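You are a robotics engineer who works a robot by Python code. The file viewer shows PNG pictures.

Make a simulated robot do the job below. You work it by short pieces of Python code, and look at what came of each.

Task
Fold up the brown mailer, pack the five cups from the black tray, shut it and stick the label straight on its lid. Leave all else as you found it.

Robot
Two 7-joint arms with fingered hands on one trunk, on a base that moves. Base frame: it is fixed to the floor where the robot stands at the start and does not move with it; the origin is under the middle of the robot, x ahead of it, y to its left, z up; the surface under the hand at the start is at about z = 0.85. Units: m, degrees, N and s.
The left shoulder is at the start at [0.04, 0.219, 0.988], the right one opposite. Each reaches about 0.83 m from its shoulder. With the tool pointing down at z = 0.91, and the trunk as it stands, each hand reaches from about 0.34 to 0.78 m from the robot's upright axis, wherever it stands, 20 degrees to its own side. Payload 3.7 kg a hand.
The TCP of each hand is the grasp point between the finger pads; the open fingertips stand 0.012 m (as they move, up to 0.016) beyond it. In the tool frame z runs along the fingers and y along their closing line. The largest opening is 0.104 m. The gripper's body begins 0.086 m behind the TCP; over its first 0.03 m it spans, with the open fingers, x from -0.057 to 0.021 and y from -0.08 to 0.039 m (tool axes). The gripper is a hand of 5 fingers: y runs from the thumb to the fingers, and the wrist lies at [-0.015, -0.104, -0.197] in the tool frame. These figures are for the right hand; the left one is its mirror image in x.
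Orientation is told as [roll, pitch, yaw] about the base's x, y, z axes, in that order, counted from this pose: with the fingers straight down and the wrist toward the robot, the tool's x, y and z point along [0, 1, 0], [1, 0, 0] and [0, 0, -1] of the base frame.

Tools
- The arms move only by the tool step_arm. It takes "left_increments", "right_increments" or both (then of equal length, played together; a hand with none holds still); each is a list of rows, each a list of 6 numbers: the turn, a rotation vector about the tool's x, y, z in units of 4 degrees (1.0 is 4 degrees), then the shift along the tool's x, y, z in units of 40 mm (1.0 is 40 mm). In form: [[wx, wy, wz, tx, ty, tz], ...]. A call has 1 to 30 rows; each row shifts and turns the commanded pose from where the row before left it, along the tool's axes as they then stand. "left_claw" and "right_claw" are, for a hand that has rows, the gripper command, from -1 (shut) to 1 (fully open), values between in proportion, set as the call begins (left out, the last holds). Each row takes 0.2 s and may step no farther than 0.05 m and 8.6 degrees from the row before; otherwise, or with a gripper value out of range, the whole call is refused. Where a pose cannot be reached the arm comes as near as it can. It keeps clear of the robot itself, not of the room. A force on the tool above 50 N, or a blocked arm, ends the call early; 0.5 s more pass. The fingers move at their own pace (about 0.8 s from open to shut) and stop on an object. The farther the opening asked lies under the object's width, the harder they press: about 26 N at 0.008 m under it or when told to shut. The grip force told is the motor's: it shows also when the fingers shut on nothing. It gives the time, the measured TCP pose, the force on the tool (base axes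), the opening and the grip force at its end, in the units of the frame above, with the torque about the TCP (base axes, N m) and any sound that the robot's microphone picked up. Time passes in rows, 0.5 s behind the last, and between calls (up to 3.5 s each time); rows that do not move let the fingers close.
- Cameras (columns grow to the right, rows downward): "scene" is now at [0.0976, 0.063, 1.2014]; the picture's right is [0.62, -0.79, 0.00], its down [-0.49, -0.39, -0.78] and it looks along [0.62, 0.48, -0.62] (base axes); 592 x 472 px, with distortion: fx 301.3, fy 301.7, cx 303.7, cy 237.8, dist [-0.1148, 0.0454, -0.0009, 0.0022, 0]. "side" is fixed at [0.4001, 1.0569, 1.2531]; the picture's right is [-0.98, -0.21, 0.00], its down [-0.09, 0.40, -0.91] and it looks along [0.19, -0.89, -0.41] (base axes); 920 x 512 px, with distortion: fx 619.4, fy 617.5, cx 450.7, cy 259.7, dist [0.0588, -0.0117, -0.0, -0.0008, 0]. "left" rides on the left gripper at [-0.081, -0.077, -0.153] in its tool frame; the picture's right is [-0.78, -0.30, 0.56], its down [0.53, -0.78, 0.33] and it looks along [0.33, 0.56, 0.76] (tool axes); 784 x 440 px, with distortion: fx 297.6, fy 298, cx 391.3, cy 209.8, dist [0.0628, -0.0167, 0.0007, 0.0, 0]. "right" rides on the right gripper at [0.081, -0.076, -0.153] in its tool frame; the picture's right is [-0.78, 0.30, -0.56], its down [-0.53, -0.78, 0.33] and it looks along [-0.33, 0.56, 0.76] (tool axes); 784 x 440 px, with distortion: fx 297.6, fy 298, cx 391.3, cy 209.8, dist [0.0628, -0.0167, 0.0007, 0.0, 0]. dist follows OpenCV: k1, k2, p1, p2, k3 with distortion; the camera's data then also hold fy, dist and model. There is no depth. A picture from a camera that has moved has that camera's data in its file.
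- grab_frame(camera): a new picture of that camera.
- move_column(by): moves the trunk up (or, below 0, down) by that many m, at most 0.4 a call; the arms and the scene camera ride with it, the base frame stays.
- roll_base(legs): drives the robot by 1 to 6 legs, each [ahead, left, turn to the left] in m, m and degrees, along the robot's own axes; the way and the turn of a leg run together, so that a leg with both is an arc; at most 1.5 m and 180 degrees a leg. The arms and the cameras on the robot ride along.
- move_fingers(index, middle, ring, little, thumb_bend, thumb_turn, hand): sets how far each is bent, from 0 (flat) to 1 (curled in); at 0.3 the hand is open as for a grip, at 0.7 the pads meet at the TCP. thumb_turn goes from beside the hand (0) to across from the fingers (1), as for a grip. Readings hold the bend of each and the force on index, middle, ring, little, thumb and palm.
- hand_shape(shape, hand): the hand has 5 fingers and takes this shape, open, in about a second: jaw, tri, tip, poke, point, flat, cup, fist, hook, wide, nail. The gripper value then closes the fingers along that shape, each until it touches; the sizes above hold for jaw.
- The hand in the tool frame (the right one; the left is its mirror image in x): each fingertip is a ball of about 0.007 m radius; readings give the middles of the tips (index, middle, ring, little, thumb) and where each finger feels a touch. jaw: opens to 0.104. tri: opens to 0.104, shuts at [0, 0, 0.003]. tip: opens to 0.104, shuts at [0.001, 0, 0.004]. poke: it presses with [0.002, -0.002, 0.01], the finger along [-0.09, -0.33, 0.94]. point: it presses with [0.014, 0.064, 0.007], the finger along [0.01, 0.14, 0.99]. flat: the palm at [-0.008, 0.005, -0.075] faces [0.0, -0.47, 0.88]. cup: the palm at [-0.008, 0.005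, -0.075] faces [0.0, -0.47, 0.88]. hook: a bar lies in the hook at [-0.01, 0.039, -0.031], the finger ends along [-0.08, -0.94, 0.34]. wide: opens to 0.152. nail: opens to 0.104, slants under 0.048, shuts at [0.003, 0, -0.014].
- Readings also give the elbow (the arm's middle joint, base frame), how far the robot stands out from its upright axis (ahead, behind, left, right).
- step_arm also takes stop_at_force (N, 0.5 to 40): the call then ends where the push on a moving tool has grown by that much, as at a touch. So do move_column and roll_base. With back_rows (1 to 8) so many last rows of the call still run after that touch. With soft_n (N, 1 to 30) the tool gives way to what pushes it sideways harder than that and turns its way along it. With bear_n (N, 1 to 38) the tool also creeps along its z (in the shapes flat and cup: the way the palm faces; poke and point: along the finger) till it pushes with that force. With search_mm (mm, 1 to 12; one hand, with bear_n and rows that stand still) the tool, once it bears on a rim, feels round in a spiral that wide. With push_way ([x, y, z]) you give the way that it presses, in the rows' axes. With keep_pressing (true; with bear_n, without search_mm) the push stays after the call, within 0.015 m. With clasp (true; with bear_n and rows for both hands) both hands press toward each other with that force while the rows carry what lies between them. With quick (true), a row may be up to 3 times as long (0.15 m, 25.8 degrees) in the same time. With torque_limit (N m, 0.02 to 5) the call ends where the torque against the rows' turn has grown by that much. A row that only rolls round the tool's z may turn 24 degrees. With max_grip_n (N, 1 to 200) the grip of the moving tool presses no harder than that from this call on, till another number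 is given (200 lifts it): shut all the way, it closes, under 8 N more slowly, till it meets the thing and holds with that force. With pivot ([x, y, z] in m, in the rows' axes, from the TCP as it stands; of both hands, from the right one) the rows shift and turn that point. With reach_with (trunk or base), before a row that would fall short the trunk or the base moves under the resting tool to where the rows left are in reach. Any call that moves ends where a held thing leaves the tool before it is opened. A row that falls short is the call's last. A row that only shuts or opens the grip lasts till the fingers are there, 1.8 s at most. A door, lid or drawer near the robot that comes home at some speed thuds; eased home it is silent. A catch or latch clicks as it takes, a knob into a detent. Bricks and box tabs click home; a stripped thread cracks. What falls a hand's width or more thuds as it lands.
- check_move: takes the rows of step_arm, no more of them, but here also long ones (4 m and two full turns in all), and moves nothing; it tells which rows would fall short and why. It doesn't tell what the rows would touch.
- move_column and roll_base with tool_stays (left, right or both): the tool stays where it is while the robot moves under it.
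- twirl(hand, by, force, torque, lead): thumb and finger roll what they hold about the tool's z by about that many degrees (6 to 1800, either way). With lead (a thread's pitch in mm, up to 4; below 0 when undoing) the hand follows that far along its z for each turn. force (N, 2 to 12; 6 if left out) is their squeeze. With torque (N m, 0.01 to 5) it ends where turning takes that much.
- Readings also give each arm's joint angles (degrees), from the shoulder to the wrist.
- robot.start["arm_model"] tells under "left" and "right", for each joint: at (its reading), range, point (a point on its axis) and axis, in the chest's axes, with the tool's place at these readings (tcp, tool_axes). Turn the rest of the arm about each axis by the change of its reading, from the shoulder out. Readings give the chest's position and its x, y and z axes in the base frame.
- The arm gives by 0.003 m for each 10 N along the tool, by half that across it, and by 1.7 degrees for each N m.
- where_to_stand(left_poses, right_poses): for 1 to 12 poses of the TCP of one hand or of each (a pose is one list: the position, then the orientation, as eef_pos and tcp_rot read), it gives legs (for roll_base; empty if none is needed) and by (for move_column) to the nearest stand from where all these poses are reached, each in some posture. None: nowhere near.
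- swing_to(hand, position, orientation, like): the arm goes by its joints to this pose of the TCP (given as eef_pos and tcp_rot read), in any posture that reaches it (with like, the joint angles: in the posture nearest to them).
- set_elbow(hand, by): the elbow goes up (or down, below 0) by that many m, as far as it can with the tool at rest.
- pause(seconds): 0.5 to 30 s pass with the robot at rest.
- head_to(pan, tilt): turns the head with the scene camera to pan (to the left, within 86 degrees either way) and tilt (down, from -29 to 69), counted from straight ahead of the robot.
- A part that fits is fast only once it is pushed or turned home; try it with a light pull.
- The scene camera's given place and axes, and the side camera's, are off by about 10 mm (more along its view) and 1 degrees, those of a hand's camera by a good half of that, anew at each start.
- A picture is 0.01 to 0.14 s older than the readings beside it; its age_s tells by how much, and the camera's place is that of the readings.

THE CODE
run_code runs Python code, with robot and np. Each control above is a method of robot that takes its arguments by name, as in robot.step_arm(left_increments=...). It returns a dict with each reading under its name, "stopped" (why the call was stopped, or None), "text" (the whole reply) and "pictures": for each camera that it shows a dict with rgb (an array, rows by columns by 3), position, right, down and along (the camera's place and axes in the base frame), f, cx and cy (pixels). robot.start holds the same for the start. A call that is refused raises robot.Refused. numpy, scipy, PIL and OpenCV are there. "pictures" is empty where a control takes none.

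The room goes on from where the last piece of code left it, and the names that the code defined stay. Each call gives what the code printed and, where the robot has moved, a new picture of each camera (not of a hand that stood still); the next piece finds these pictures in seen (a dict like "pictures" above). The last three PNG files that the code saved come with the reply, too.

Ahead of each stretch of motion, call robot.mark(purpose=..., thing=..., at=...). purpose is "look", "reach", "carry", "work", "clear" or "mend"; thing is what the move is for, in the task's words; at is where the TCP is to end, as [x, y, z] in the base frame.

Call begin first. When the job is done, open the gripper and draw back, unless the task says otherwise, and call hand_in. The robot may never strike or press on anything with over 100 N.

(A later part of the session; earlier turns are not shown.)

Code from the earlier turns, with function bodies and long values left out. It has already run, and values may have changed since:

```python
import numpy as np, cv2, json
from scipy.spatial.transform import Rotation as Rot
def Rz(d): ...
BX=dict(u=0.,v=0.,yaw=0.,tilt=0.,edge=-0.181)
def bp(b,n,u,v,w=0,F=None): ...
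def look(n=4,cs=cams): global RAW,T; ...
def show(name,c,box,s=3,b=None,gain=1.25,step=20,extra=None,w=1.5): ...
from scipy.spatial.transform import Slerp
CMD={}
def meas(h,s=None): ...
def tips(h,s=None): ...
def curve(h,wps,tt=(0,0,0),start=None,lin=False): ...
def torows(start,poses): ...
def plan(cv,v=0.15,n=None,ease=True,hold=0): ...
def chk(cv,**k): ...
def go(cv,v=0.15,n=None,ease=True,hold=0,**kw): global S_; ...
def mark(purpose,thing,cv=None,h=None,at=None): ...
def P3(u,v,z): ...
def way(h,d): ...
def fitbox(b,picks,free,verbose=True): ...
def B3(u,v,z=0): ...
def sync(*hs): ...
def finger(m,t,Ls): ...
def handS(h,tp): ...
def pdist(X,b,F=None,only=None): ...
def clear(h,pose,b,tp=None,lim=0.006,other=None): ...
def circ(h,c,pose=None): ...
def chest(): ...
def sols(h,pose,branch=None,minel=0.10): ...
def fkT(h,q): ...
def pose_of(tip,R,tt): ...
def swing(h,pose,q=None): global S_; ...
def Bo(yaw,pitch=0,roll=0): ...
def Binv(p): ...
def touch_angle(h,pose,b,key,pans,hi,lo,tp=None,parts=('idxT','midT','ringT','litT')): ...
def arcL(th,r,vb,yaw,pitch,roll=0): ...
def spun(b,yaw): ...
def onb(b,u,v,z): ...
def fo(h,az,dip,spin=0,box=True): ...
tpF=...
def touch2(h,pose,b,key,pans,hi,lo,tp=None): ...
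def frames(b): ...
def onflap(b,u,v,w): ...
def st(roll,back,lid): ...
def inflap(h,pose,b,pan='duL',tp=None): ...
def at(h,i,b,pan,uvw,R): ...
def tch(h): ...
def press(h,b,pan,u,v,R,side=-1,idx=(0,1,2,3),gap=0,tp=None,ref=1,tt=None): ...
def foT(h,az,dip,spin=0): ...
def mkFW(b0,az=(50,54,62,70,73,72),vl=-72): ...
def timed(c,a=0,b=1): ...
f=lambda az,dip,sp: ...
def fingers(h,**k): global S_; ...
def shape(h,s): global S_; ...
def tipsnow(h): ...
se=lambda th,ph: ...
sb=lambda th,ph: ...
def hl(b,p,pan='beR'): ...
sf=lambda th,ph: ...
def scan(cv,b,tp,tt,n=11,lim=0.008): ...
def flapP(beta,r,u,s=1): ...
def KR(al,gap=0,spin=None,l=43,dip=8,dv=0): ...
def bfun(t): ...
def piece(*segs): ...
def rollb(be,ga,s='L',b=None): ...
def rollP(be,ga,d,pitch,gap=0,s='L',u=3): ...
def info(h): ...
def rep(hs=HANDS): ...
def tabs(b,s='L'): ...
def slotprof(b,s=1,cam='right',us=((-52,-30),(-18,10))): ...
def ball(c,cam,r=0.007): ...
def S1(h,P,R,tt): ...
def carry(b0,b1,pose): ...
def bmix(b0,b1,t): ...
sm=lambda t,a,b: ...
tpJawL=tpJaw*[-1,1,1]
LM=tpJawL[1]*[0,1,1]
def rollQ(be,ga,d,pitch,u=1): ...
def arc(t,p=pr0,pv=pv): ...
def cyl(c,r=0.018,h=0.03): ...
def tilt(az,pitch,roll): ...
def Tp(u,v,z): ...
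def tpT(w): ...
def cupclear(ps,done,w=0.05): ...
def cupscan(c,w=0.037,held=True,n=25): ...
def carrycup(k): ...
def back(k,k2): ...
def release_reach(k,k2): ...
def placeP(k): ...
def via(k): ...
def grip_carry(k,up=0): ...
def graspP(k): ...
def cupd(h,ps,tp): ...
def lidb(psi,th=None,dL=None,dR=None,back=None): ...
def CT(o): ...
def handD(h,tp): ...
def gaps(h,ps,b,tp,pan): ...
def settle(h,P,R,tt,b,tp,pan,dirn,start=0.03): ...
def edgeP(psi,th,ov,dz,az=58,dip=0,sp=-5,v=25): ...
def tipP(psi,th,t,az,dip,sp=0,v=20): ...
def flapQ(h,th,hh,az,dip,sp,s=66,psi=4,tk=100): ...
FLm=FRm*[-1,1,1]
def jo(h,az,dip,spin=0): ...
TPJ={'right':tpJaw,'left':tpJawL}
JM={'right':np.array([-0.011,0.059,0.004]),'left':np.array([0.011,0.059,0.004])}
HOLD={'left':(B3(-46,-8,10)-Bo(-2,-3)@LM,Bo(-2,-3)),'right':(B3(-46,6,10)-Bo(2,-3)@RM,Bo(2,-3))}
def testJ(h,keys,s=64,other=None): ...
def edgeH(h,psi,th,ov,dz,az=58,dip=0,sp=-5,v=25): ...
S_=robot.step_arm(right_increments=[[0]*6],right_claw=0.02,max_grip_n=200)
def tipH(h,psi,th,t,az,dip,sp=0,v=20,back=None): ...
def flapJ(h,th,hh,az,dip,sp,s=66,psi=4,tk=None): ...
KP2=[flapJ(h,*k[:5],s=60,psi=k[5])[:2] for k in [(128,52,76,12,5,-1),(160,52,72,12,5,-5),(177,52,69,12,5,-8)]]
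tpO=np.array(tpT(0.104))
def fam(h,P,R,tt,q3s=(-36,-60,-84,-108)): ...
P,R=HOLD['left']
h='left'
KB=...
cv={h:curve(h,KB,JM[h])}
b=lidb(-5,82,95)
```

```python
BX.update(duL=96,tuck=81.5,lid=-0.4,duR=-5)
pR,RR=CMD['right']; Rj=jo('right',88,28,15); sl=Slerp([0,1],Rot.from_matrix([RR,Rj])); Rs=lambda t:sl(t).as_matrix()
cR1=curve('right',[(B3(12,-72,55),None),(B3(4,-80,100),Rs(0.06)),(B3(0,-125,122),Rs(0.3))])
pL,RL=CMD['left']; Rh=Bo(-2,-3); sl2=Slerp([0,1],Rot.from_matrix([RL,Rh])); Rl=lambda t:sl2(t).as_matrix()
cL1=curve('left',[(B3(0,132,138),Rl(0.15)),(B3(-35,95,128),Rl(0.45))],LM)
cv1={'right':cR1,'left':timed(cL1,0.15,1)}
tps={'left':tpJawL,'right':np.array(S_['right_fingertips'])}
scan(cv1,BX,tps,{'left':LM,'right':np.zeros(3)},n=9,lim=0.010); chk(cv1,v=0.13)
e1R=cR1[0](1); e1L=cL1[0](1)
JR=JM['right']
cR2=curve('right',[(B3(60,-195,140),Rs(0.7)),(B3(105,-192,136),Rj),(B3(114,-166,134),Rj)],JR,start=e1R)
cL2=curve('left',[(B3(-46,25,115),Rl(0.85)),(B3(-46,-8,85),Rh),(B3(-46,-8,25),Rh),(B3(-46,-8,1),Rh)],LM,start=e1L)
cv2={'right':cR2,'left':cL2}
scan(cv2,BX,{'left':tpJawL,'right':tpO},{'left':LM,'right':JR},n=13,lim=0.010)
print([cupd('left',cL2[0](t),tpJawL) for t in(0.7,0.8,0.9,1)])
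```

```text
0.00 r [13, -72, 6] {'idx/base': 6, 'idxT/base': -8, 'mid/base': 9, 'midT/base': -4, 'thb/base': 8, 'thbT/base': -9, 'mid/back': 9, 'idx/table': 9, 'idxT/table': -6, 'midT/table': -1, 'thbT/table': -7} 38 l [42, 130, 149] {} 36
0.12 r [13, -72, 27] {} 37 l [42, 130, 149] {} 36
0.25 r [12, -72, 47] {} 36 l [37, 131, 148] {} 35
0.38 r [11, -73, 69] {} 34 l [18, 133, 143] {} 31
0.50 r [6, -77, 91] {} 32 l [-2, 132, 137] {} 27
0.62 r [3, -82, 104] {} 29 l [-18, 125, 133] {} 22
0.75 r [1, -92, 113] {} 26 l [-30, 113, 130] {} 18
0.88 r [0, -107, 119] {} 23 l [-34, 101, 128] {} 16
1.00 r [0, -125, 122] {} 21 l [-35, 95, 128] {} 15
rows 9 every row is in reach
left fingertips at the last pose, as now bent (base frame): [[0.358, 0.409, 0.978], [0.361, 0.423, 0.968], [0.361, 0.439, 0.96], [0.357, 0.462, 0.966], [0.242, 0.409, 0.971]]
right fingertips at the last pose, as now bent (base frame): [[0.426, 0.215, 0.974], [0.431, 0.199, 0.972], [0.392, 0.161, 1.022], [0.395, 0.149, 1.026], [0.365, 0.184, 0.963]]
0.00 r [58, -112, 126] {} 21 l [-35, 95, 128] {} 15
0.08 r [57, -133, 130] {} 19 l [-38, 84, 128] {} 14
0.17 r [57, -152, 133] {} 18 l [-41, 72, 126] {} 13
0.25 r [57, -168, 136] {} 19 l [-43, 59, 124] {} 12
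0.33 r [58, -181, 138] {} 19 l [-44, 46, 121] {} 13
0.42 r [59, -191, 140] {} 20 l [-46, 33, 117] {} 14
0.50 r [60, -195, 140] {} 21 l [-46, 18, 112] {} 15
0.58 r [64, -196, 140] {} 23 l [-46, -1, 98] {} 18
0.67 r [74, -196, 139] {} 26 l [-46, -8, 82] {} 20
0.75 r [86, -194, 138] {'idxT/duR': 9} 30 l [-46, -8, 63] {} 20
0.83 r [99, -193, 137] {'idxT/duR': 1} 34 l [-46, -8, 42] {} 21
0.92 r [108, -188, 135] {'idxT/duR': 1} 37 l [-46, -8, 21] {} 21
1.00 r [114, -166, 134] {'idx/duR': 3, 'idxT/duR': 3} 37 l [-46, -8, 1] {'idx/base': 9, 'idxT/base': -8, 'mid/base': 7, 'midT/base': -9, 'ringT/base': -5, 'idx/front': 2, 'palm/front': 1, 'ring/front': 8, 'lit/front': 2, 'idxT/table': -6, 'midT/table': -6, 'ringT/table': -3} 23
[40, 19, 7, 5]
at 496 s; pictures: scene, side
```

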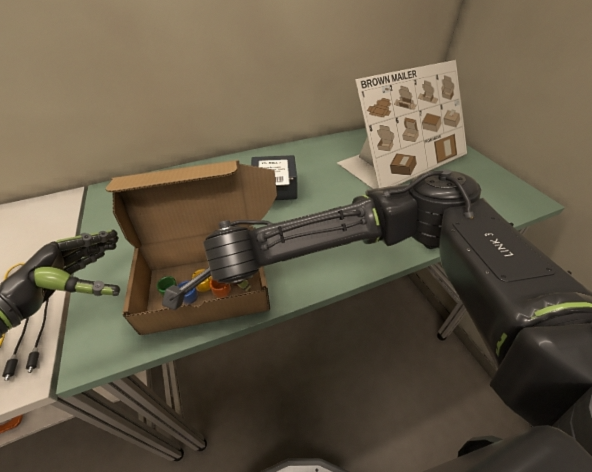

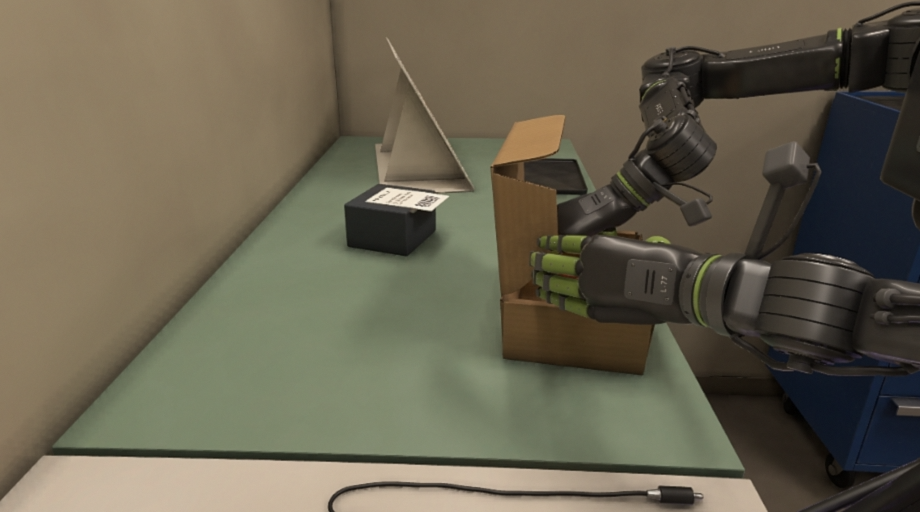

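```python
mark('reach','right dust flap of the brown mailer',at=B3(122,-168,134)-Rj@JR)
go(cv1,v=0.11)
if not S_['stopped']:
    cR2=curve('right',[(B3(62,-198,140),Rs(0.65)),(B3(115,-204,136),Rj),(B3(122,-170,134),Rj)],JR)
    cL2=curve('left',[(B3(-45,25,115),Rl(0.85)),(B3(-46,-8,85),Rh),(B3(-46,-8,25),Rh),(B3(-46,-8,2),Rh)],LM)
    go({'right':cR2,'left':cL2},v=0.10,hold=1,right_claw=1)
info('left'); info('right')
look(4); show('b.png','scene',(60,130,360,350),3.5,b=BX,step=20); show('c.png','right',(0,0,784,440),1.5,b=BX,step=50)
```

```text
t 500.3 stopped: None {}
  left tcp [-148.    93.5  125.5] err [-2.2 -2.1 -2.1] 0.6deg F [-0.6  0.1  0.3] ff [0.1, 0.0, 0.0, 0.0, 0.0, 0.0] open 0.0975 q [52, 65, -54, 130, 62, -49, 70] elb z 0.22
  right tcp [ -87.  -136.2  123.9] err [ 0.5 -1.4  1.9] 0.4deg F [-0.2 -0.1 -0.1] ff [0.0, 0.0, 0.0, 0.1, 0.1, 0.0] open 0.0533 q [80, 50, -78, 123, 48, -70, 69] elb z 0.27
t 504.1 stopped: None {}
  left tcp [-174.5   -4.4   16.4] err [-2.5 -3.6  7.3] 2.0deg F [-5.2  2.5 19.8] ff [0.2, 19.5, 0.0, 0.0, 0.0, 0.0] open 0.0975 q [66, 27, -83, 123, 34, -92, 79] elb z 0.18
  right tcp [ -34.5 -195.3  128.7] err [-1.  -1.2 -0.5] 0.2deg F [-0.2 -0.1 -0.6] ff [0.0, 0.0, 0.1, 0.1, 0.0, 0.0] open 0.0984 q [60, 67, -75, 104, 117, -6, 19] elb z 0.23
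[[-0.0063, 0.0566, 0.0032], [0.0107, 0.0585, 0.0038], [0.0281, 0.0602, 0.0005], [0.0426, 0.0562, -0.019], [0.0005, -0.06, 0.0006]] [0.31, 0.31, 0.3, 0.31, 0.34, 0.97] grip 0.0
[[-50.0, -18.0, 12.0], [-48.0, -1.0, 12.0], [-46.0, 16.0, 15.0], [-49.0, 31.0, 35.0], [-167.0, -8.0, 17.0]] [None, [0.008, 0.0612, 0.0116], None, None, None] {}
[[0.0089, 0.0581, 0.0028], [-0.0093, 0.0584, 0.004], [-0.0244, -0.0069, -0.056], [-0.0361, -0.0075, -0.0618], [-0.0004, -0.0595, 0.0013]] [0.3, 0.3, 0.95, 0.96, 0.34, 0.98] grip 0.1
[[116.0, -165.0, 148.0], [121.0, -172.0, 132.0], [60.0, -238.0, 133.0], [62.0, -248.0, 125.0], [4.0, -181.0, 114.0]] None {}
Traceback (most recent call last):
  File "code249", line 8, in <module>
    look(4); show('b.png','scene',(60,130,360,350),3.5,b=BX,step=20); show('c.png','right',(0,0,784,440),1.5,b=BX,step=50)
             ~~~~^^^^^^^^^^^^^^^^^^^^^^^^^^^^^^^^^^^^^^^^^^^^^^^^^^^
  File "code14", line 52, in show
    zoom(name,p,box,s,step=step,gain=gain,lines=[proj(p,l) for l in L if vis(p,np.array(l))])
    ~~~~^^^^^^^^^^^^^^^^^^^^^^^^^^^^^^^^^^^^^^^^^^^^^^^^^^^^^^^^^^^^^^^^^^^^^^^^^^^^^^^^^^^^^
  File "code3", line 9, in zoom
    cv2.putText(im,str(u),(f(u,0)[0]-12,12),0,0.4,(255,255,0),1)
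    ^^^^^^^^^^^
AttributeError: 'dict' object has no attribute 'putText'
at 505 s; pictures: scene, right, left, side
```

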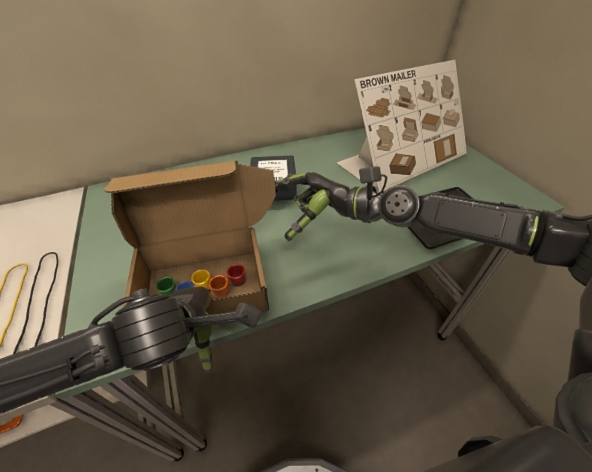

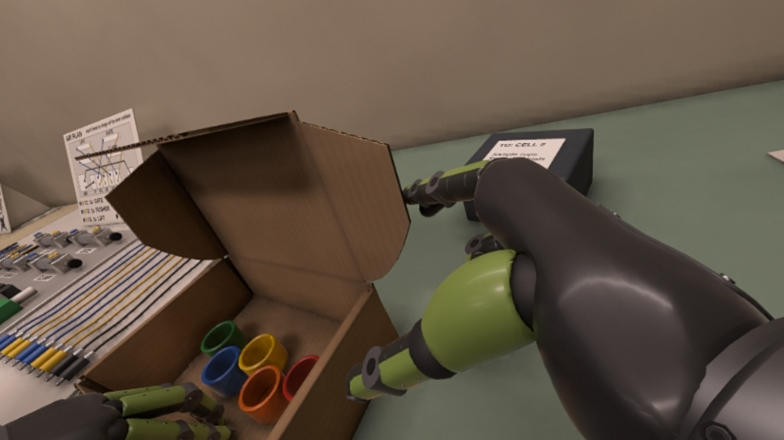

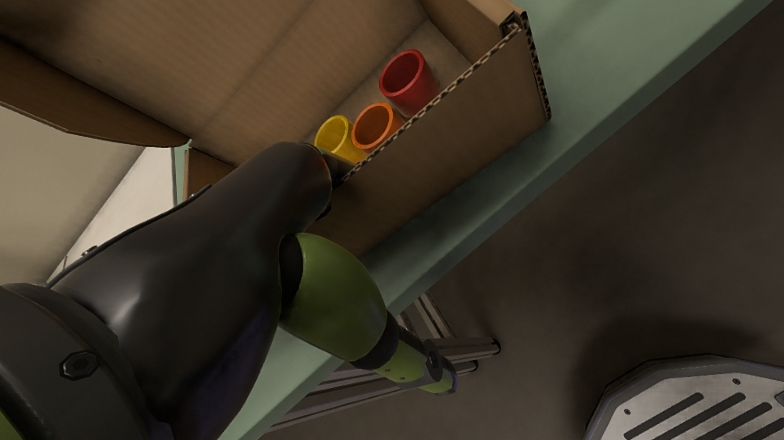

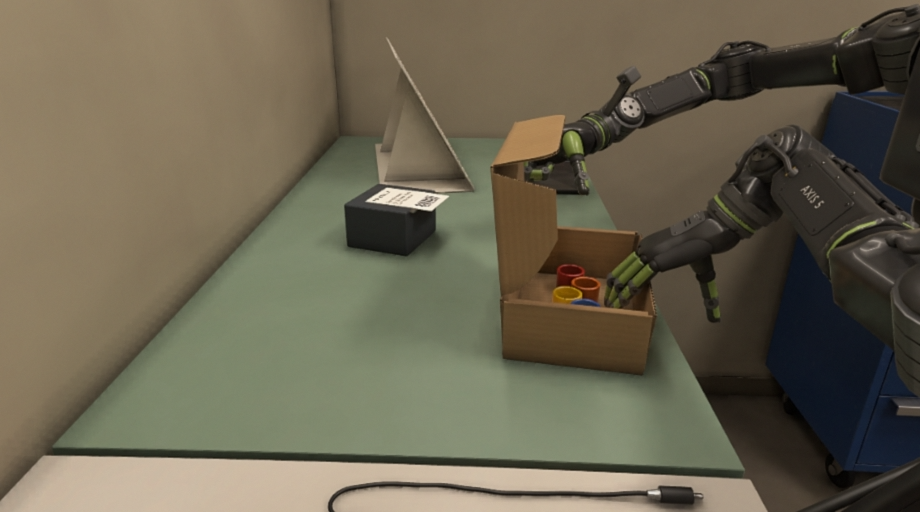

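```python
import cv2
show('b.png','scene',(60,130,360,350),3.5,b=BX,step=20); show('c.png','right',(50,60,500,440),2.4,b=BX,step=50)
h='right'
KJ=[(-5,48,88,28,15,-5),(18,49,86,28,15,6),(50,51,84,28,15,7),(90,51,80,28,15,5),(128,51,76,28,15,-1),(160,50,72,28,15,-5),(177,50,68,28,15,-8)]
testJ('right',KJ,s=62,other=('left',meas('left'),S_['left_fingertips']))
KP=[flapJ(h,*k[:5],s=62,psi=k[5])[:2] for k in KJ]
cv={h:curve(h,[(B3(116,-162,135),None)]+KP,JM[h])}
chk(cv,v=0.07)
```

```text
-5 [114, -157, 134] {'idx': (0.1, 92, 70)} {} [(37, [86, 65, -108, 107, -83, -6, -133])]
18 [75, -162, 136] {'idx': (0.0, 76, 43), 'mid': (4.7, 61, 49)} {} [(27, [65, 71, -84, 117, 0, -8, 138])]
50 [48, -156, 133] {'idx': (-0.0, 76, 47), 'mid': (7.4, 61, 51)} {} [(20, [62, 73, -84, 124, -10, -15, 147])]
90 [28, -128, 132] {'idx': (0.0, 76, 53)} {} [(13, [76, 67, -102, 131, -18, -32, 157])]
128 [36, -90, 138] {'idx': (0.0, 76, 58), 'mid': (5.1, 61, 51)} {} [(13, [77, 57, -102, 131, -13, -46, 155])]
160 [64, -67, 139] {'idx': (0.0, 75, 59), 'mid': (0.1, 61, 49)} {} [(19, [74, 49, -96, 125, -8, -52, 151])]
177 [81, -62, 138] {'mid': (0.0, 61, 49), 'idx': (2.7, 75, 58)} {'idxT/lid': 6, 'mid/lid': 3, 'midT/lid': 3} [(22, [69, 45, -90, 122, -7, -56, 147])]
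rows 16 every row is in reach
right fingertips at the last pose, as now bent (base frame): [[0.475, 0.267, 1.002], [0.477, 0.258, 0.986], [0.396, 0.218, 0.986], [0.394, 0.207, 0.979], [0.364, 0.291, 0.969]]
at 505 s; pictures: scene, side, b.png, c.png
```

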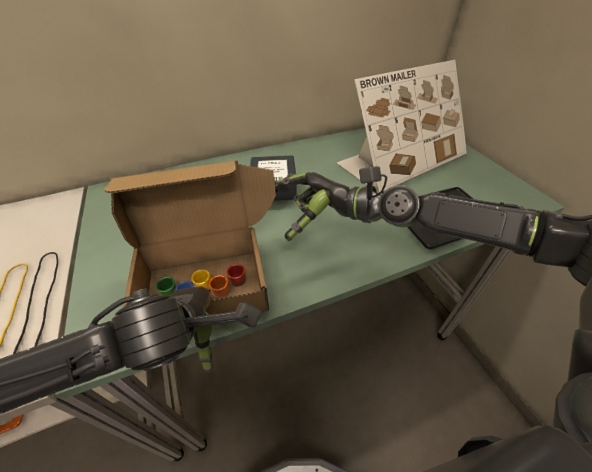

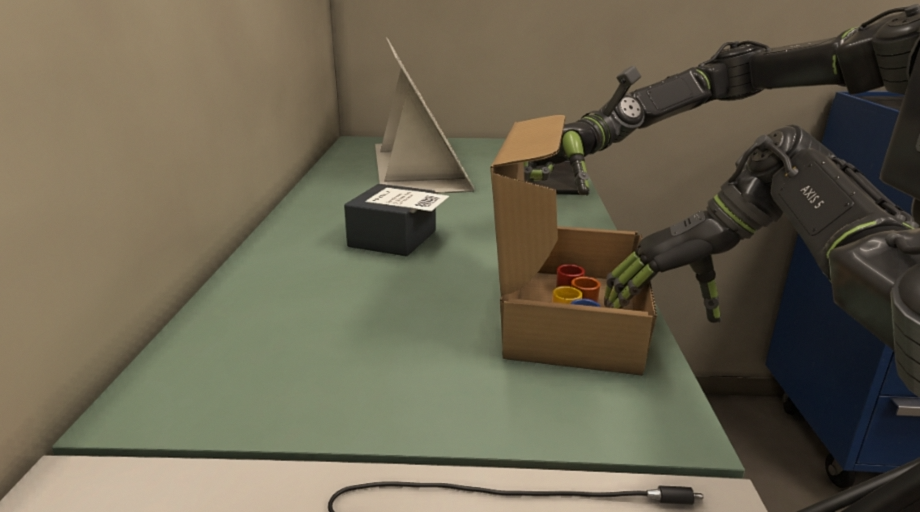

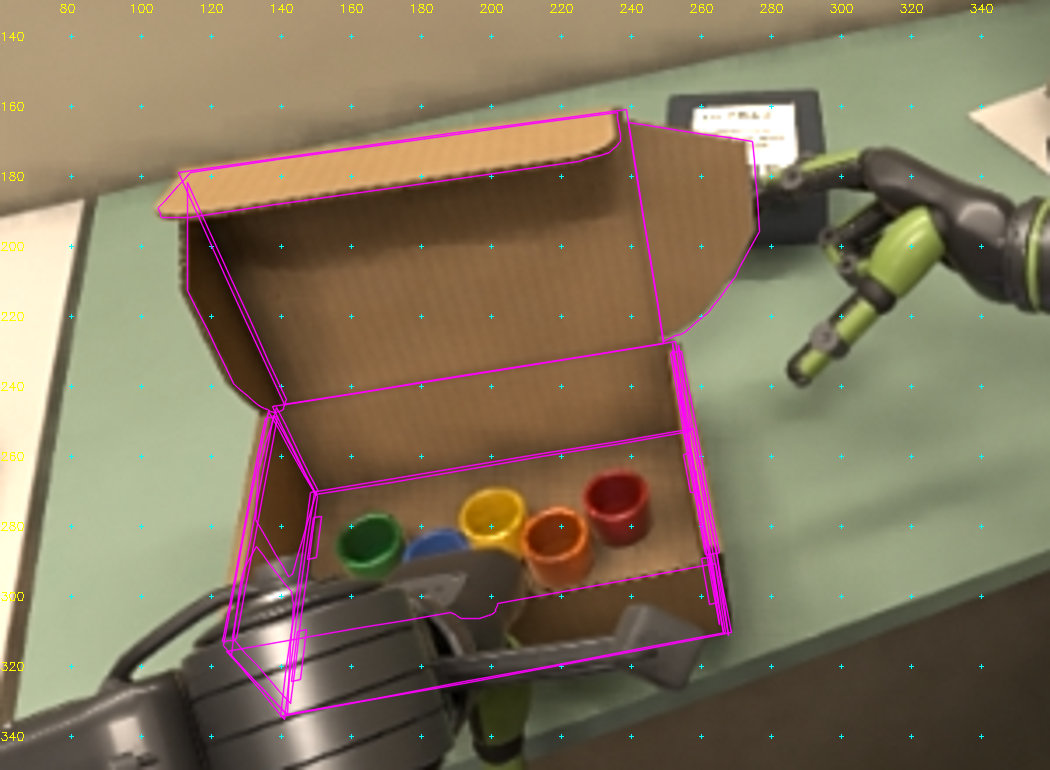

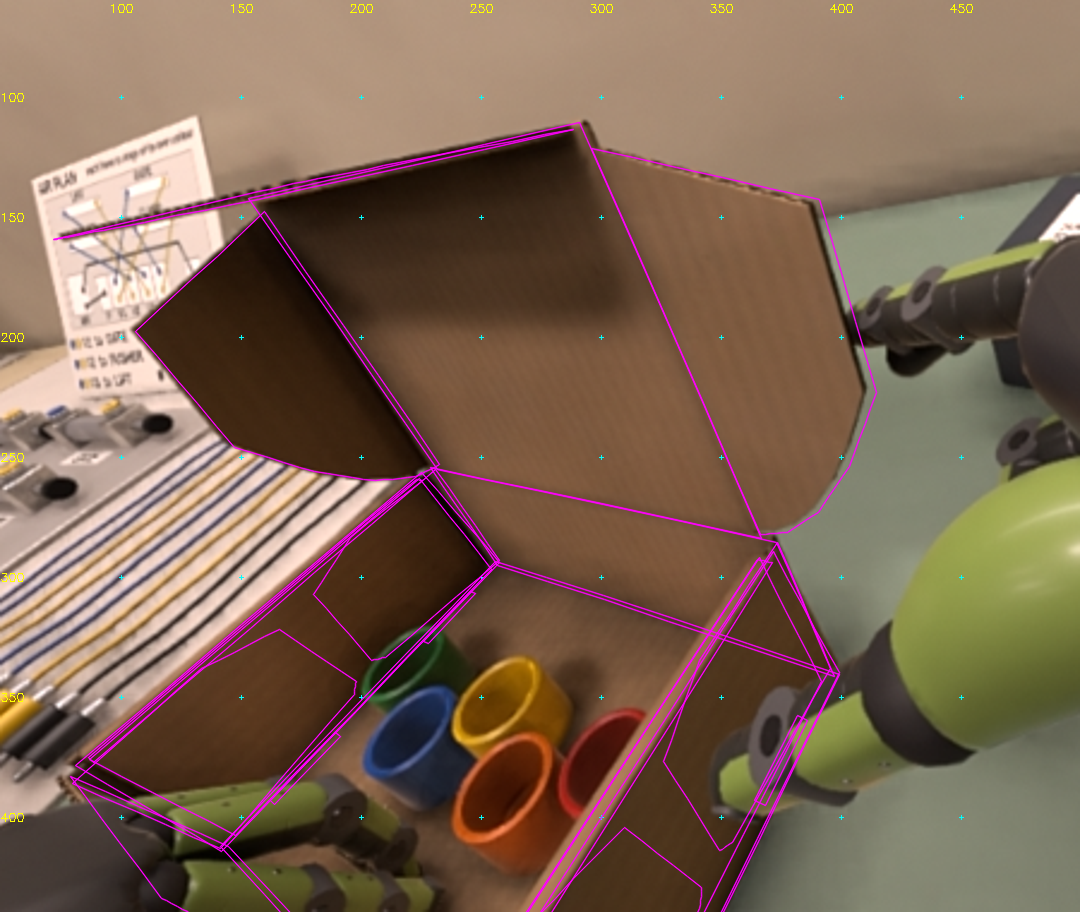

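```python
for dip,sp in((28,15),(38,15),(38,5),(45,10)):
    print('dip',dip,'spin',sp)
    for k in [(-5,48,90,-5),(18,48,84,6),(50,49,80,7),(90,48,77,5),(128,46,74,-1),(177,46,68,-8)]:
        P,R,b=flapJ('right',k[0],k[1],k[2],dip,sp,s=62,psi=k[3]); ps=(P-R@JM['right'],R)
        print(' ',k[0],fam('right',P,R,JM['right'],(-72,-84)),{a:(float(v[0]),v[1][0]-151,-v[1][1]-111) for a,v in gaps('right',ps,b,tpO,'duR')[1].items()},{a:c for a,c in clear('right',ps,b,tpO,lim=0.012,other=('left',meas('left'),S_['left_fingertips'])).items() if not a.endswith('duR')})
```

```text
dip 28 spin 15
  -5 [(39, [58, 65, -72, 105, 109, -8, 25]), (30, [68, 66, -84, 105, 134, -4, 4])] {'idx': (0.0, 90, 67)} {}
  18 [(25, [54, 70, -72, 119, 13, -12, 123]), (25, [65, 71, -84, 119, -4, -11, 141])] {'idx': (0.0, 76, 41), 'mid': (4.4, 61, 48)} {}
  50 [(17, [51, 70, -72, 127, -3, -23, 137]), (17, [62, 71, -84, 127, -11, -23, 147])] {'idx': (0.0, 76, 45), 'mid': (7.2, 61, 49)} {}
  90 [(12, [49, 65, -72, 132, -6, -35, 137]), (12, [60, 66, -84, 132, -11, -36, 145])] {'idx': (0.0, 76, 49)} {}
  128 [(13, [51, 56, -72, 131, -4, -46, 134]), (13, [62, 57, -84, 131, -8, -47, 143])] {'idx': (-0.0, 76, 53), 'mid': (5.3, 61, 46)} {}
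  177 [(22, [54, 44, -72, 122, -4, -54, 133]), (22, [64, 46, -84, 122, -6, -55, 143])] {'mid': (0.0, 61, 45), 'idx': (2.7, 75, 54)} {'idx/lid': 12, 'idxT/lid': 6, 'mid/lid': 2, 'midT/lid': 2}
dip 38 spin 15
  -5 [(37, [63, 64, -72, 107, 79, -19, 53]), (37, [73, 65, -84, 107, 80, -15, 56])] {'idx': (0.1, 98, 68)} {}
  18 [(23, [60, 69, -72, 121, 40, -23, 95]), (23, [70, 70, -84, 121, 34, -21, 103])] {'idx': (-0.0, 74, 39), 'mid': (5.1, 61, 49)} {}
  50 [(15, [58, 70, -72, 129, 22, -31, 112]), (15, [68, 70, -84, 129, 18, -30, 119])] {'idx': (0.0, 74, 43)} {}
  90 [(10, [56, 64, -72, 134, 14, -44, 119]), (10, [67, 65, -84, 134, 10, -43, 126])] {'idx': (0.0, 74, 49)} {}
  128 [(12, [58, 54, -72, 132, 12, -55, 121]), (12, [68, 55, -84, 132, 10, -54, 129])] {'idx': (-0.0, 74, 54), 'mid': (7.6, 61, 46)} {}
  177 [(21, [60, 43, -72, 123, 10, -63, 122]), (21, [70, 44, -84, 123, 9, -61, 131])] {'mid': (0.0, 61, 45), 'idx': (1.5, 74, 56)} {'idx/lid': 10, 'idxT/lid': 4, 'mid/lid': 2, 'midT/lid': 2}
dip 38 spin 5
  -5 [(34, [66, 64, -72, 110, 66, -28, 76]), (34, [76, 65, -84, 110, 65, -24, 80])] {'idx': (0.1, 99, 67)} {}
  18 [(21, [64, 67, -72, 123, 42, -34, 104]), (21, [74, 68, -84, 123, 39, -32, 110])] {'idx': (0.0, 75, 38), 'mid': (2.3, 61, 49)} {}
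  50 [(13, [62, 67, -72, 131, 29, -43, 117]), (13, [72, 68, -84, 131, 27, -41, 123])] {'idx': (-0.0, 74, 41), 'mid': (6.8, 61, 49)} {}
  90 [(9, [61, 61, -72, 135, 22, -54, 124]), (9, [71, 62, -84, 135, 20, -52, 130])] {'idx': (-0.0, 74, 46)} {}
  128 [(11, [62, 51, -72, 133, 19, -65, 126]), (11, [73, 52, -84, 133, 18, -62, 134])] {'idx': (-0.0, 75, 51)} {}
  177 [(22, [64, 39, -72, 122, 17, -71, 128]), (22, [74, 41, -84, 122, 18, -69, 137])] {'idx': (0.0, 75, 56), 'mid': (1.2, 61, 45)} {'idx/lid': 8, 'idxT/lid': 3, 'mid/lid': 3, 'midT/lid': 3}
dip 45 spin 10
  -5 [(36, [68, 62, -72, 108, 68, -32, 67]), (36, [77, 63, -84, 108, 68, -27, 70])] {'idx': (0.1, 109, 71)} {}
  18 [(21, [66, 67, -72, 123, 46, -38, 93]), (21, [76, 67, -84, 123, 44, -35, 98])] {'idx': (-0.0, 73, 37), 'mid': (4.2, 61, 49)} {}
  50 [(14, [64, 66, -72, 130, 35, -46, 105]), (14, [74, 67, -84, 130, 32, -43, 111])] {'idx': (-0.0, 73, 41)} {}
  90 [(9, [63, 60, -72, 135, 27, -57, 114]), (9, [73, 61, -84, 135, 25, -54, 120])] {'idx': (-0.0, 73, 47)} {}
  128 [(12, [64, 50, -72, 132, 24, -67, 117]), (12, [75, 51, -84, 132, 23, -64, 124])] {'idx': (-0.0, 73, 53)} {}
  177 [(23, [66, 38, -72, 121, 21, -73, 119]), (23, [76, 40, -84, 121, 22, -70, 127])] {'idx': (-0.0, 73, 57), 'mid': (0.5, 75, 32)} {'idx/lid': 8, 'idxT/lid': 3, 'mid/lid': 2, 'midT/lid': 2}
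at 505 s; pictures: none, as the robot has not moved
```

```python
h='right'
KJ=[(-5,52,90,34,14,-5),(18,53,85,35,14,6),(50,53,81,33,14,7),(90,49,78,30,14,5),(128,47,75,28,14,-1),(160,47,71,28,14,-5),(177,47,68,28,14,-8)]
KP=[flapJ(h,*k[:5],s=61,psi=k[5])[:2] for k in KJ]
print([np.round(Binv(k[0])).tolist() for k in KP])
cv={h:curve(h,KP,JM[h])}
mark('work','right dust flap of the brown mailer',cv,'right')
go(cv,v=0.06,hold=1); info('right')
look(4); b=lidb(-8,81.5,96,177); show('b.png','scene',(60,130,360,350),3.5,b=b,step=20); show('c.png','right',(50,0,600,440),2,b=b,step=50)
```

```text
[[113.0, -161.0, 133.0], [74.0, -166.0, 135.0], [46.0, -158.0, 132.0], [30.0, -128.0, 131.0], [39.0, -93.0, 137.0], [64.0, -70.0, 138.0], [81.0, -65.0, 137.0]]
t 510.2 stopped: None {}
  left tcp [-173.6   -3.1   16.3] err [-1.6 -2.4  7.2] 1.9deg F [-0.7  0.1 15.1] ff [0.0, 15.3, 0.0, 0.1, 0.0, 0.1] open 0.0956 q [66, 27, -83, 123, 34, -92, 79] elb z 0.18
  right tcp [-52.3 -62.9 133.2] err [0.  0.1 0.3] 0.3deg F [-1.3 -0.6  0.2] ff [0.0, 1.7, 0.1, 0.0, 0.0, 0.0] open 0.0971 q [27, 29, -38, 123, 4, -56, 98] elb z 0.06
[[0.0094, 0.0566, 0.0031], [-0.0091, 0.058, 0.004], [-0.0244, -0.0069, -0.056], [-0.0361, -0.0075, -0.0618], [0.0002, -0.0601, 0.0024]] [0.31, 0.31, 0.95, 0.96, 0.34, 0.97] grip 0.2
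[[77.0, -56.0, 152.0], [80.0, -65.0, 136.0], [-0.0, -105.0, 137.0], [-2.0, -116.0, 130.0], [-33.0, -31.0, 120.0]] [None, [-0.0125, 0.0648, 0.0048], None, None, None] {}
at 512 s; pictures: scene, right, left, side, b.png, c.png
```

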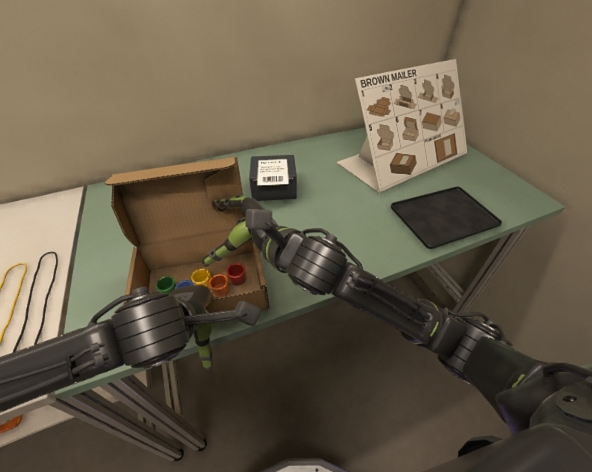

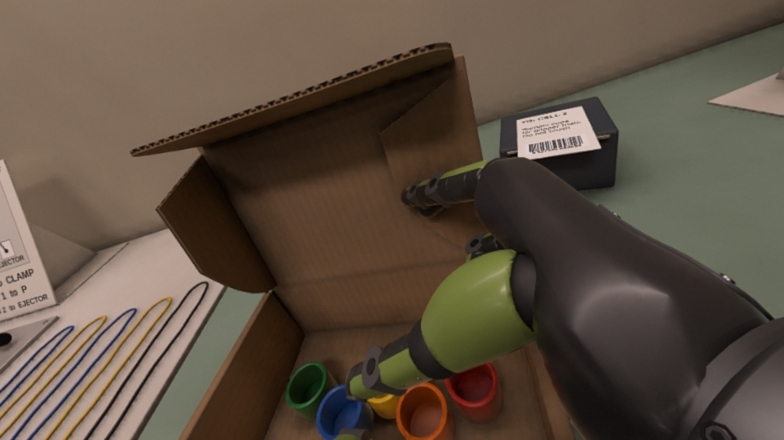

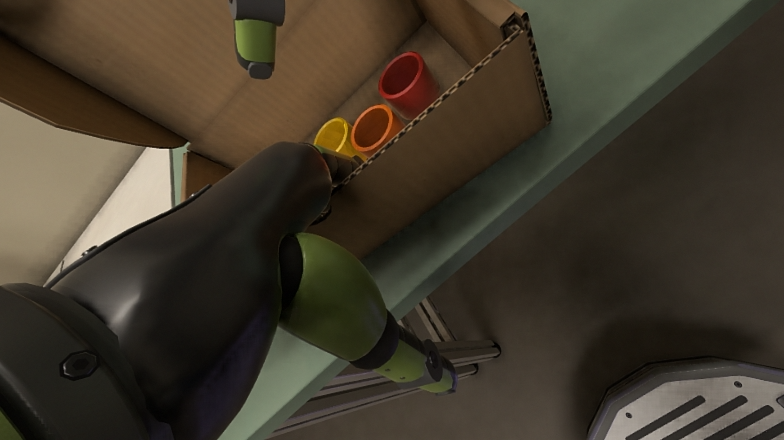

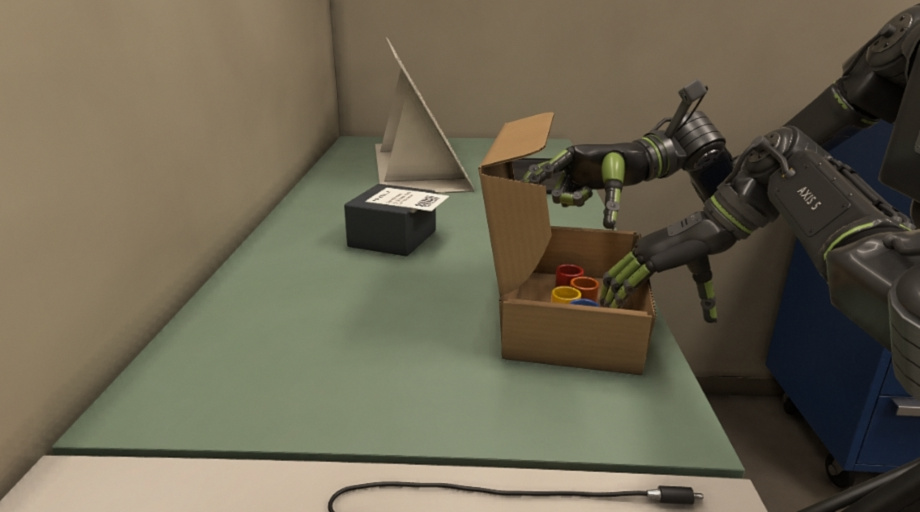

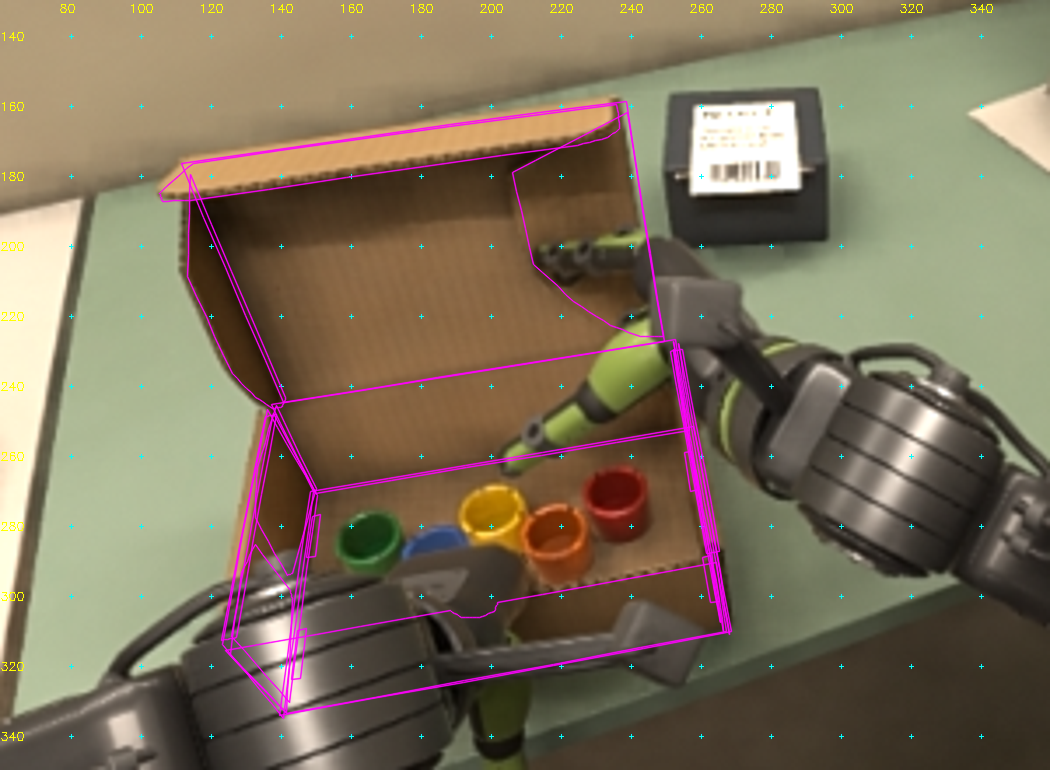

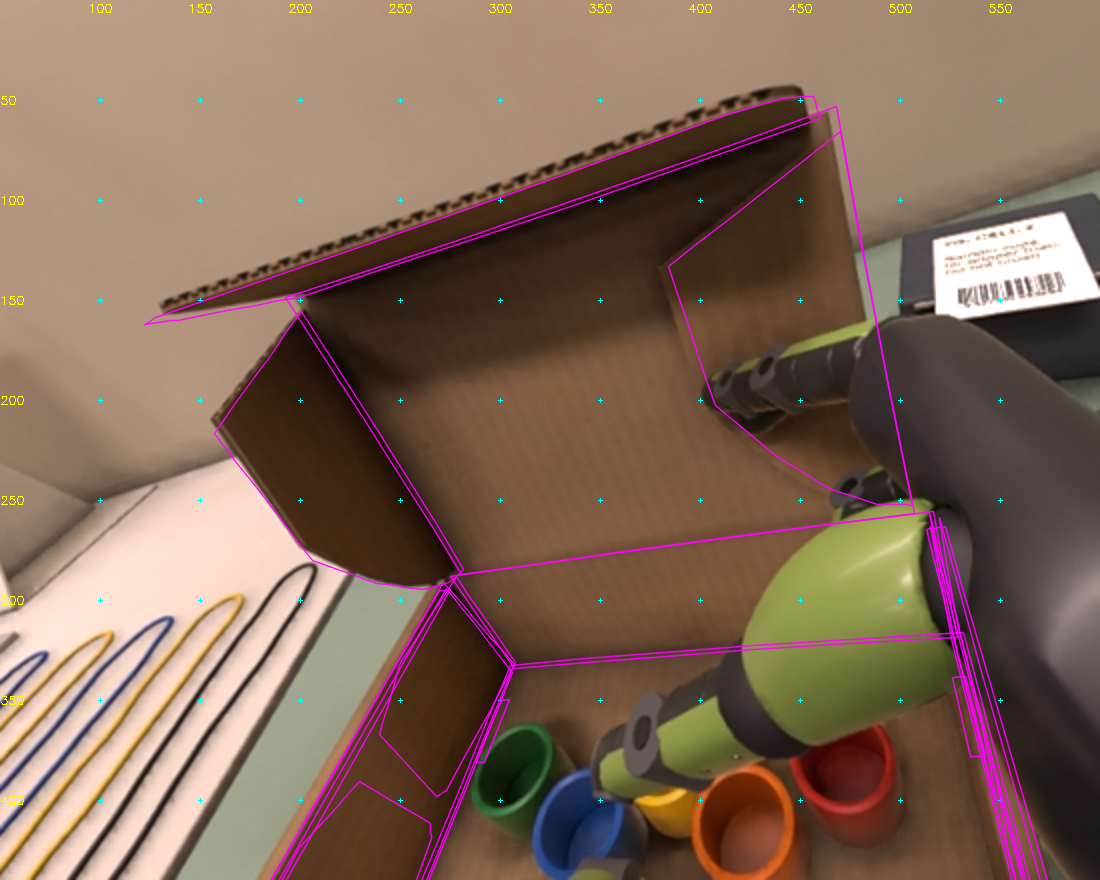

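```python
tpO=np.array([[0.009,0.058,0.003],[-0.009,0.058,0.004],[-0.0244,-0.0069,-0.056],[-0.0361,-0.0075,-0.0618],[0,-0.06,0.002]]); TPJ['right']=tpO
BX['duR']=95; BX['u']+=0.001
def lidJ(psi,s,v,az,dip,sp,back=89,th_=82):
    b=lidb(psi,th_,back=back); R=jo('right',az,dip,sp); n=frames(b)['lid'][0][:,2]
    return settle('right',bp(b,'lid',151+s,v,-9),R,JR,b,tpO,'lid',n),R,b
for key in [(-5,125,-85,85,30,10,85),(-5,125,-85,85,20,10,85),(-5,130,-85,85,20,0,85),(20,125,-85,85,25,15,89),(20,125,-80,80,30,25,89),(52,115,-78,75,40,25,89),(62,112,-75,70,45,25,89),(70,110,-72,65,50,25,89),(90,118,-68,60,60,20,89),(90,118,-68,50,65,0,89)]:
    P,R,b=lidJ(*key); ps=(P-R@JR,R)
    print(key,np.round(Binv(P)).astype(int).tolist(),{a:(float(v[0]),v[1][0]-151,v[1][1]) for a,v in gaps('right',ps,b,tpO,'lid')[1].items()},{a:c for a,c in clear('right',ps,b,tpO,lim=0.012).items() if not a.endswith('/lid')},S1('right',P,R,JR))
```

```text
(-5, 125, -85, 85, 30, 10, 85) [112, -85, 198] {'idx': (0.2, 157, -107), 'mid': (7.9, 124, -86)} {'idx/tuck': 0, 'idxT/tuck': 4, 'idx/duR': 7, 'mid/duR': 10, 'ring/duR': 9} [(30, [99, 55, -108, 114, 20, -22, 139])]
(-5, 125, -85, 85, 20, 10, 85) [114, -85, 198] {'idx': (0.0, 153, -112)} {'idx/tuck': 1, 'idxT/tuck': 6, 'idx/duR': 4, 'idxT/duR': 12, 'ring/duR': 8} [(31, [75, 57, -84, 113, 13, -19, 139])]
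(-5, 130, -85, 85, 20, 0, 85) [108, -85, 203] {'idx': (0.1, 157, -108), 'mid': (3.2, 129, -85)} {'idx/tuck': 0, 'idxT/tuck': 2, 'mid/tuck': 11, 'idx/duR': 6, 'idxT/duR': 11, 'mid/duR': 6, 'midT/duR': 10, 'ring/duR': 7, 'ringT/duR': 10} [(28, [84, 57, -90, 116, 27, -26, 139])]
(20, 125, -85, 85, 25, 15, 89) [45, -85, 196] {'mid': (0.0, 124, -85), 'idx': (1.7, 141, -79)} {'idx/tuck': 4, 'idxT/tuck': 5, 'idx/duR': 8, 'mid/duR': 8, 'midT/duR': 11, 'ring/duR': 10} [(16, [88, 62, -102, 128, -4, -27, 153])]
(20, 125, -80, 80, 30, 25, 89) [46, -80, 196] {'idx': (0.0, 140, -72), 'mid': (0.8, 124, -81)} {'idx/tuck': 2, 'idxT/tuck': 2, 'mid/tuck': 10, 'idx/duR': 11, 'mid/duR': 8, 'ring/duR': 6} [(16, [92, 60, -108, 128, -11, -32, 151])]
(52, 115, -78, 75, 40, 25, 89) [3, -78, 166] {'ring': (0.2, 147, -121)} {'ring/tuck': 6, 'ringT/tuck': 9, 'ring/duR': 1} [(5, [118, 45, -138, 139, -8, -53, 164])]
(62, 112, -75, 70, 45, 25, 89) [-8, -75, 150] {'ring': (0.1, 156, -114)} {'ring/tuck': 3, 'ringT/tuck': 10, 'ring/duR': 5, 'lit/duR': 11} [(3, [119, 35, -138, 141, 2, -65, 165])]
(70, 110, -72, 65, 50, 25, 89) [-20, -72, 126] {'ring': (0.1, 157, -107), 'mid': (3.9, 111, -73), 'lit': (4.0, 158, -123)} {'ring/tuck': 1, 'lit/tuck': 8, 'ring/duR': 4, 'lit/duR': 9} [(3, [113, 29, -132, 141, 12, -75, 162])]
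(90, 118, -68, 60, 60, 20, 89) [-39, -68, 85] {'mid': (-0.0, 119, -69)} {} [(7, [110, 17, -126, 137, 32, -85, 164])]
(90, 118, -68, 50, 65, 0, 89) [-39, -68, 84] {'mid': (-0.0, 119, -68)} {} [(7, [95, 11, -102, 120, 55, -106, 165])]
at 512 s; pictures: none, as the robot has not moved
```

```python
def cornerL(psi,th_,ov,dz,az,dip,sp,v=20,back=89):
    b=lidb(psi,th_,back=back); R=fo('left',-az,dip,sp); P=bp(b,'lid',302,v,0)+Rz(BX['yaw'])@np.array([ov,0,8])*1e-3
    Qs=[settle('left',P,R,FLm,b,tpF['left'],n,[0,0,-1],start=0.04) for n in('lid','tuck')]
    return max(Qs,key=lambda q:q[2])+[0,0,dz*1e-3],R,b
def guideR(psi,th_,t,v,yaw,pitch,w=0.06,back=89):
    b=lidb(psi,th_,back=back); R=Bo(yaw,pitch); tp=tpTw(w); tt=np.array([0,w/2+0.007,0.004]); n=frames(b)['tuck'][0][:,2]
    return settle('right',bp(b,'tuck',302+t,v,-9),R,tt,b,tp,'tuck',n),R,b,tt,tp
def tpTw(w): return np.array([[0.0085,w/2+0.007,0.004],[-0.0085,w/2+0.007,0.004],tpO[2],tpO[3],[0,-w/2-0.008,0.003]])
for key in [(-5,95,22,0,45,3,-3,10,85),(10,85,22,0,48,3,-3,10),(30,82,22,0,55,3,-3,15),(50,82,24,0,62,4,-3,20),(62,103,26,0,65,5,-3,20),(75,95,30,0,65,6,-3,20),(90,90,40,0,65,8,-3,20)]:
    P,R,b=cornerL(*key); ps=(P-R@FLm,R)
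    print(key[:2],np.round(Binv(P)).astype(int).tolist(),{n:{a:(float(v[0]),v[1][0]-302,v[1][1]) for a,v in gaps('left',ps,b,tpF['left'],n)[1].items() if v[0]<4} for n in('lid',)},{a:c for a,c in clear('left',ps,b,tpF['left'],lim=0.012).items() if a.split('/')[1] not in('lid','tuck') or a[:3] in('thb','pal','fla','cam')},fam('left',P,R,FLm,(-60,-84)))
PL,RL,b=cornerL(62,103,26,0,65,5,-3,20)
for yaw,pitch in((0,0),(20,0),(20,15),(40,0),(40,15),(40,30),(60,15)):
    P,R,b,tt,tp=guideR(62,103,45,-55,yaw,pitch); ps=(P-R@tt,R)
    print(yaw,pitch,np.round(Binv(P)).astype(int).tolist(),{a:(float(v[0]),v[1][0]-302,v[1][1]) for a,v in gaps('right',ps,b,tp,'tuck')[1].items() if v[0]<4},{a:c for a,c in clear('right',ps,b,tp,lim=0.015,other=('left',(PL-RL@FLm,RL),tpF['left'])).items() if not a.endswith('tuck')},fam('right',P,R,tt,(-60,-84)))
```

```text
(-5, 95) [119, 10, 255] {'lid': {}} {'palm/tuck': 11, 'thb/tuck': 0, 'thbT/tuck': 4} [(47, [65, 44, -60, 97, 87, -30, -17]), (47, [81, 48, -84, 97, 100, -17, -20])]
(10, 85) [74, 10, 250] {'lid': {}} {'thb/tuck': 0, 'thbT/tuck': 6} [(39, [62, 50, -60, 105, 91, -29, -20]), (39, [80, 53, -84, 105, 104, -16, -24])]
(30, 82) [25, 15, 219] {'lid': {'idx': (0.0, 9, 11)}} {'palm/tuck': 12, 'thb/tuck': 5, 'thbT/tuck': 9, 'lit/duL': 11} [(36, [57, 56, -60, 108, 111, -29, -43]), (32, [75, 59, -84, 108, 132, -19, -57])]
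(50, 82) [-13, 20, 186] {'lid': {'idx': (0.1, 7, 20)}} {'palm/lid': 10} [(37, [52, 59, -60, 106, 127, -34, -62]), (18, [71, 62, -84, 106, 146, -27, -77])]
(62, 103) [-29, 20, 159] {'lid': {'idx': (0.0, 4, 21)}} {'palm/lid': 11} [(34, [49, 59, -60, 105, 130, -37, -69]), (15, [68, 62, -84, 105, 149, -30, -83])]
(75, 95) [-37, 20, 126] {'lid': {'idx': (0.0, -2, 21)}} {'palm/lid': 11} [(35, [45, 59, -60, 104, 129, -36, -73]), (15, [64, 62, -84, 104, 149, -29, -87])]
(90, 90) [-32, 20, 88] {'lid': {'idx': (-0.0, -14, 21), 'ring': (3.2, -56, 40)}} {'idx/front': 11, 'palm/front': 10, 'thb/front': 12, 'thbT/front': 12, 'palm/lid': 11, 'palm/tuck': 12, 'palm/outL': 9, 'lit/outL': 11, 'palm/topL': 10, 'lit/topL': 11, 'palm/inL': 10} [(37, [43, 56, -60, 100, 127, -37, -75]), (17, [60, 59, -84, 100, 147, -29, -89])]
0 0 [-85, -55, 107] {'mid': (0.0, 0, -63)} {'idx/lid': 7, 'mid/lid': 0} [(3, [85, 19, -84, 127, 54, -112, 109])]
20 0 [-87, -55, 108] {'mid': (0.0, 0, -56)} {'idx/lid': 13, 'mid/lid': 0} [(0, [60, 21, -60, 132, 38, -115, 70]), (12, [86, 29, -84, 132, 53, -96, 89])]
20 15 [-82, -55, 107] {'mid': (-0.0, 26, -60)} {'mid/lid': 7} [(4, [73, 29, -84, 140, 25, -103, 88])]
40 0 [-87, -55, 108] {'mid': (-0.0, 28, -53)} {'mid/lid': 1, 'ring/lid': 14, 'lit/lid': 12} [(11, [63, 33, -60, 133, 50, -95, 53]), (11, [86, 39, -84, 133, 57, -78, 65])]
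40 15 [-83, -55, 107] {'mid': (-0.0, 26, -55)} {'mid/lid': 7} [(3, [52, 39, -60, 141, 30, -84, 53]), (3, [75, 45, -84, 141, 32, -74, 70])]
40 30 [-80, -55, 106] {'mid': (0.0, 44, -62)} {'mid/lid': 11} []
60 15 [-84, -55, 107] {'lit': (0.0, -1, -101), 'mid': (1.6, 26, -51)} {'mid/lid': 8, 'ring/lid': 7, 'lit/lid': 0, 'lit/duR': 10} [(10, [56, 50, -60, 134, 52, -60, 29]), (10, [77, 55, -84, 134, 51, -48, 40])]
at 512 s; pictures: none, as the robot has not moved
```

```python
PL,RL,b=cornerL(62,103,26,0,62,7,3,35)
res=[]
for az in (55,65,75,85):
  for dip in (10,25,40):
    for sp in (-20,0,20,40):
        b=lidb(62,103,back=89); R=jo('right',az,dip,sp); n=frames(b)['tuck'][0][:,2]
        P=settle('right',bp(b,'tuck',302+45,-75,-9),R,JR,b,tpO,'tuck',n); ps=(P-R@JR,R)
        s=sols('right',ps,False)
        if not s: continue
        g={a:(float(v[0]),v[1][0]-302,v[1][1]) for a,v in gaps('right',ps,b,tpO,'tuck')[1].items() if v[0]<3}
        c={a:c for a,c in clear('right',ps,b,tpO,lim=0.012,other=('left',(PL-RL@FLm,RL),tpF['left'])).items() if not a.endswith('tuck')}
        if s[0][0]>=8: print(az,dip,sp,np.round(Binv(P)).astype(int).tolist(),g,c,round(s[0][0]),np.round(s[0][1]).astype(int).tolist())
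```

```text
55 10 20 [-75, -75, 105] {'mid': (0.0, 46, -75)} {} 11 [48, 33, -108, 131, -57, -96, 161]
55 10 40 [-75, -75, 105] {'mid': (-0.0, 46, -75)} {} 17 [44, 38, -108, 124, -73, -85, 155]
55 25 40 [-75, -75, 105] {'mid': (-0.0, 46, -75)} {} 8 [72, 30, -132, 136, -46, -102, 154]
55 40 -20 [-81, -75, 106] {'idx': (0.0, 30, -70)} {} 8 [131, -1, -126, 136, 61, -73, -138]
65 10 20 [-75, -75, 105] {'mid': (0.0, 46, -75)} {} 10 [38, 44, -96, 134, -61, -73, 162]
65 10 40 [-75, -75, 105] {'mid': (-0.0, 46, -75)} {} 10 [31, 48, -90, 125, -82, -61, 162]
75 10 20 [-76, -75, 105] {'mid': (-0.0, 40, -93)} {} 8 [19, 52, -72, 134, -64, -45, 164]
75 25 40 [-75, -75, 105] {'mid': (0.0, 46, -76)} {} 10 [66, 56, -120, 134, -63, -57, 161]
85 10 40 [-78, -75, 105] {'mid': (0.0, 38, -92)} {'ring/front': 4, 'lit/front': 6, 'ring/feR': 4, 'lit/feR': 6, 'ring/outR': 8, 'lit/outR': 7, 'ring/topR': 11, 'ring/inR': 12} 17 [13, 54, -60, 120, -117, -29, -155]
85 25 40 [-77, -75, 105] {'mid': (0.0, 34, -90)} {'ring/front': 12} 14 [9, 58, -48, 130, -70, -11, 157]
at 512 s; pictures: none, as the robot has not moved
```

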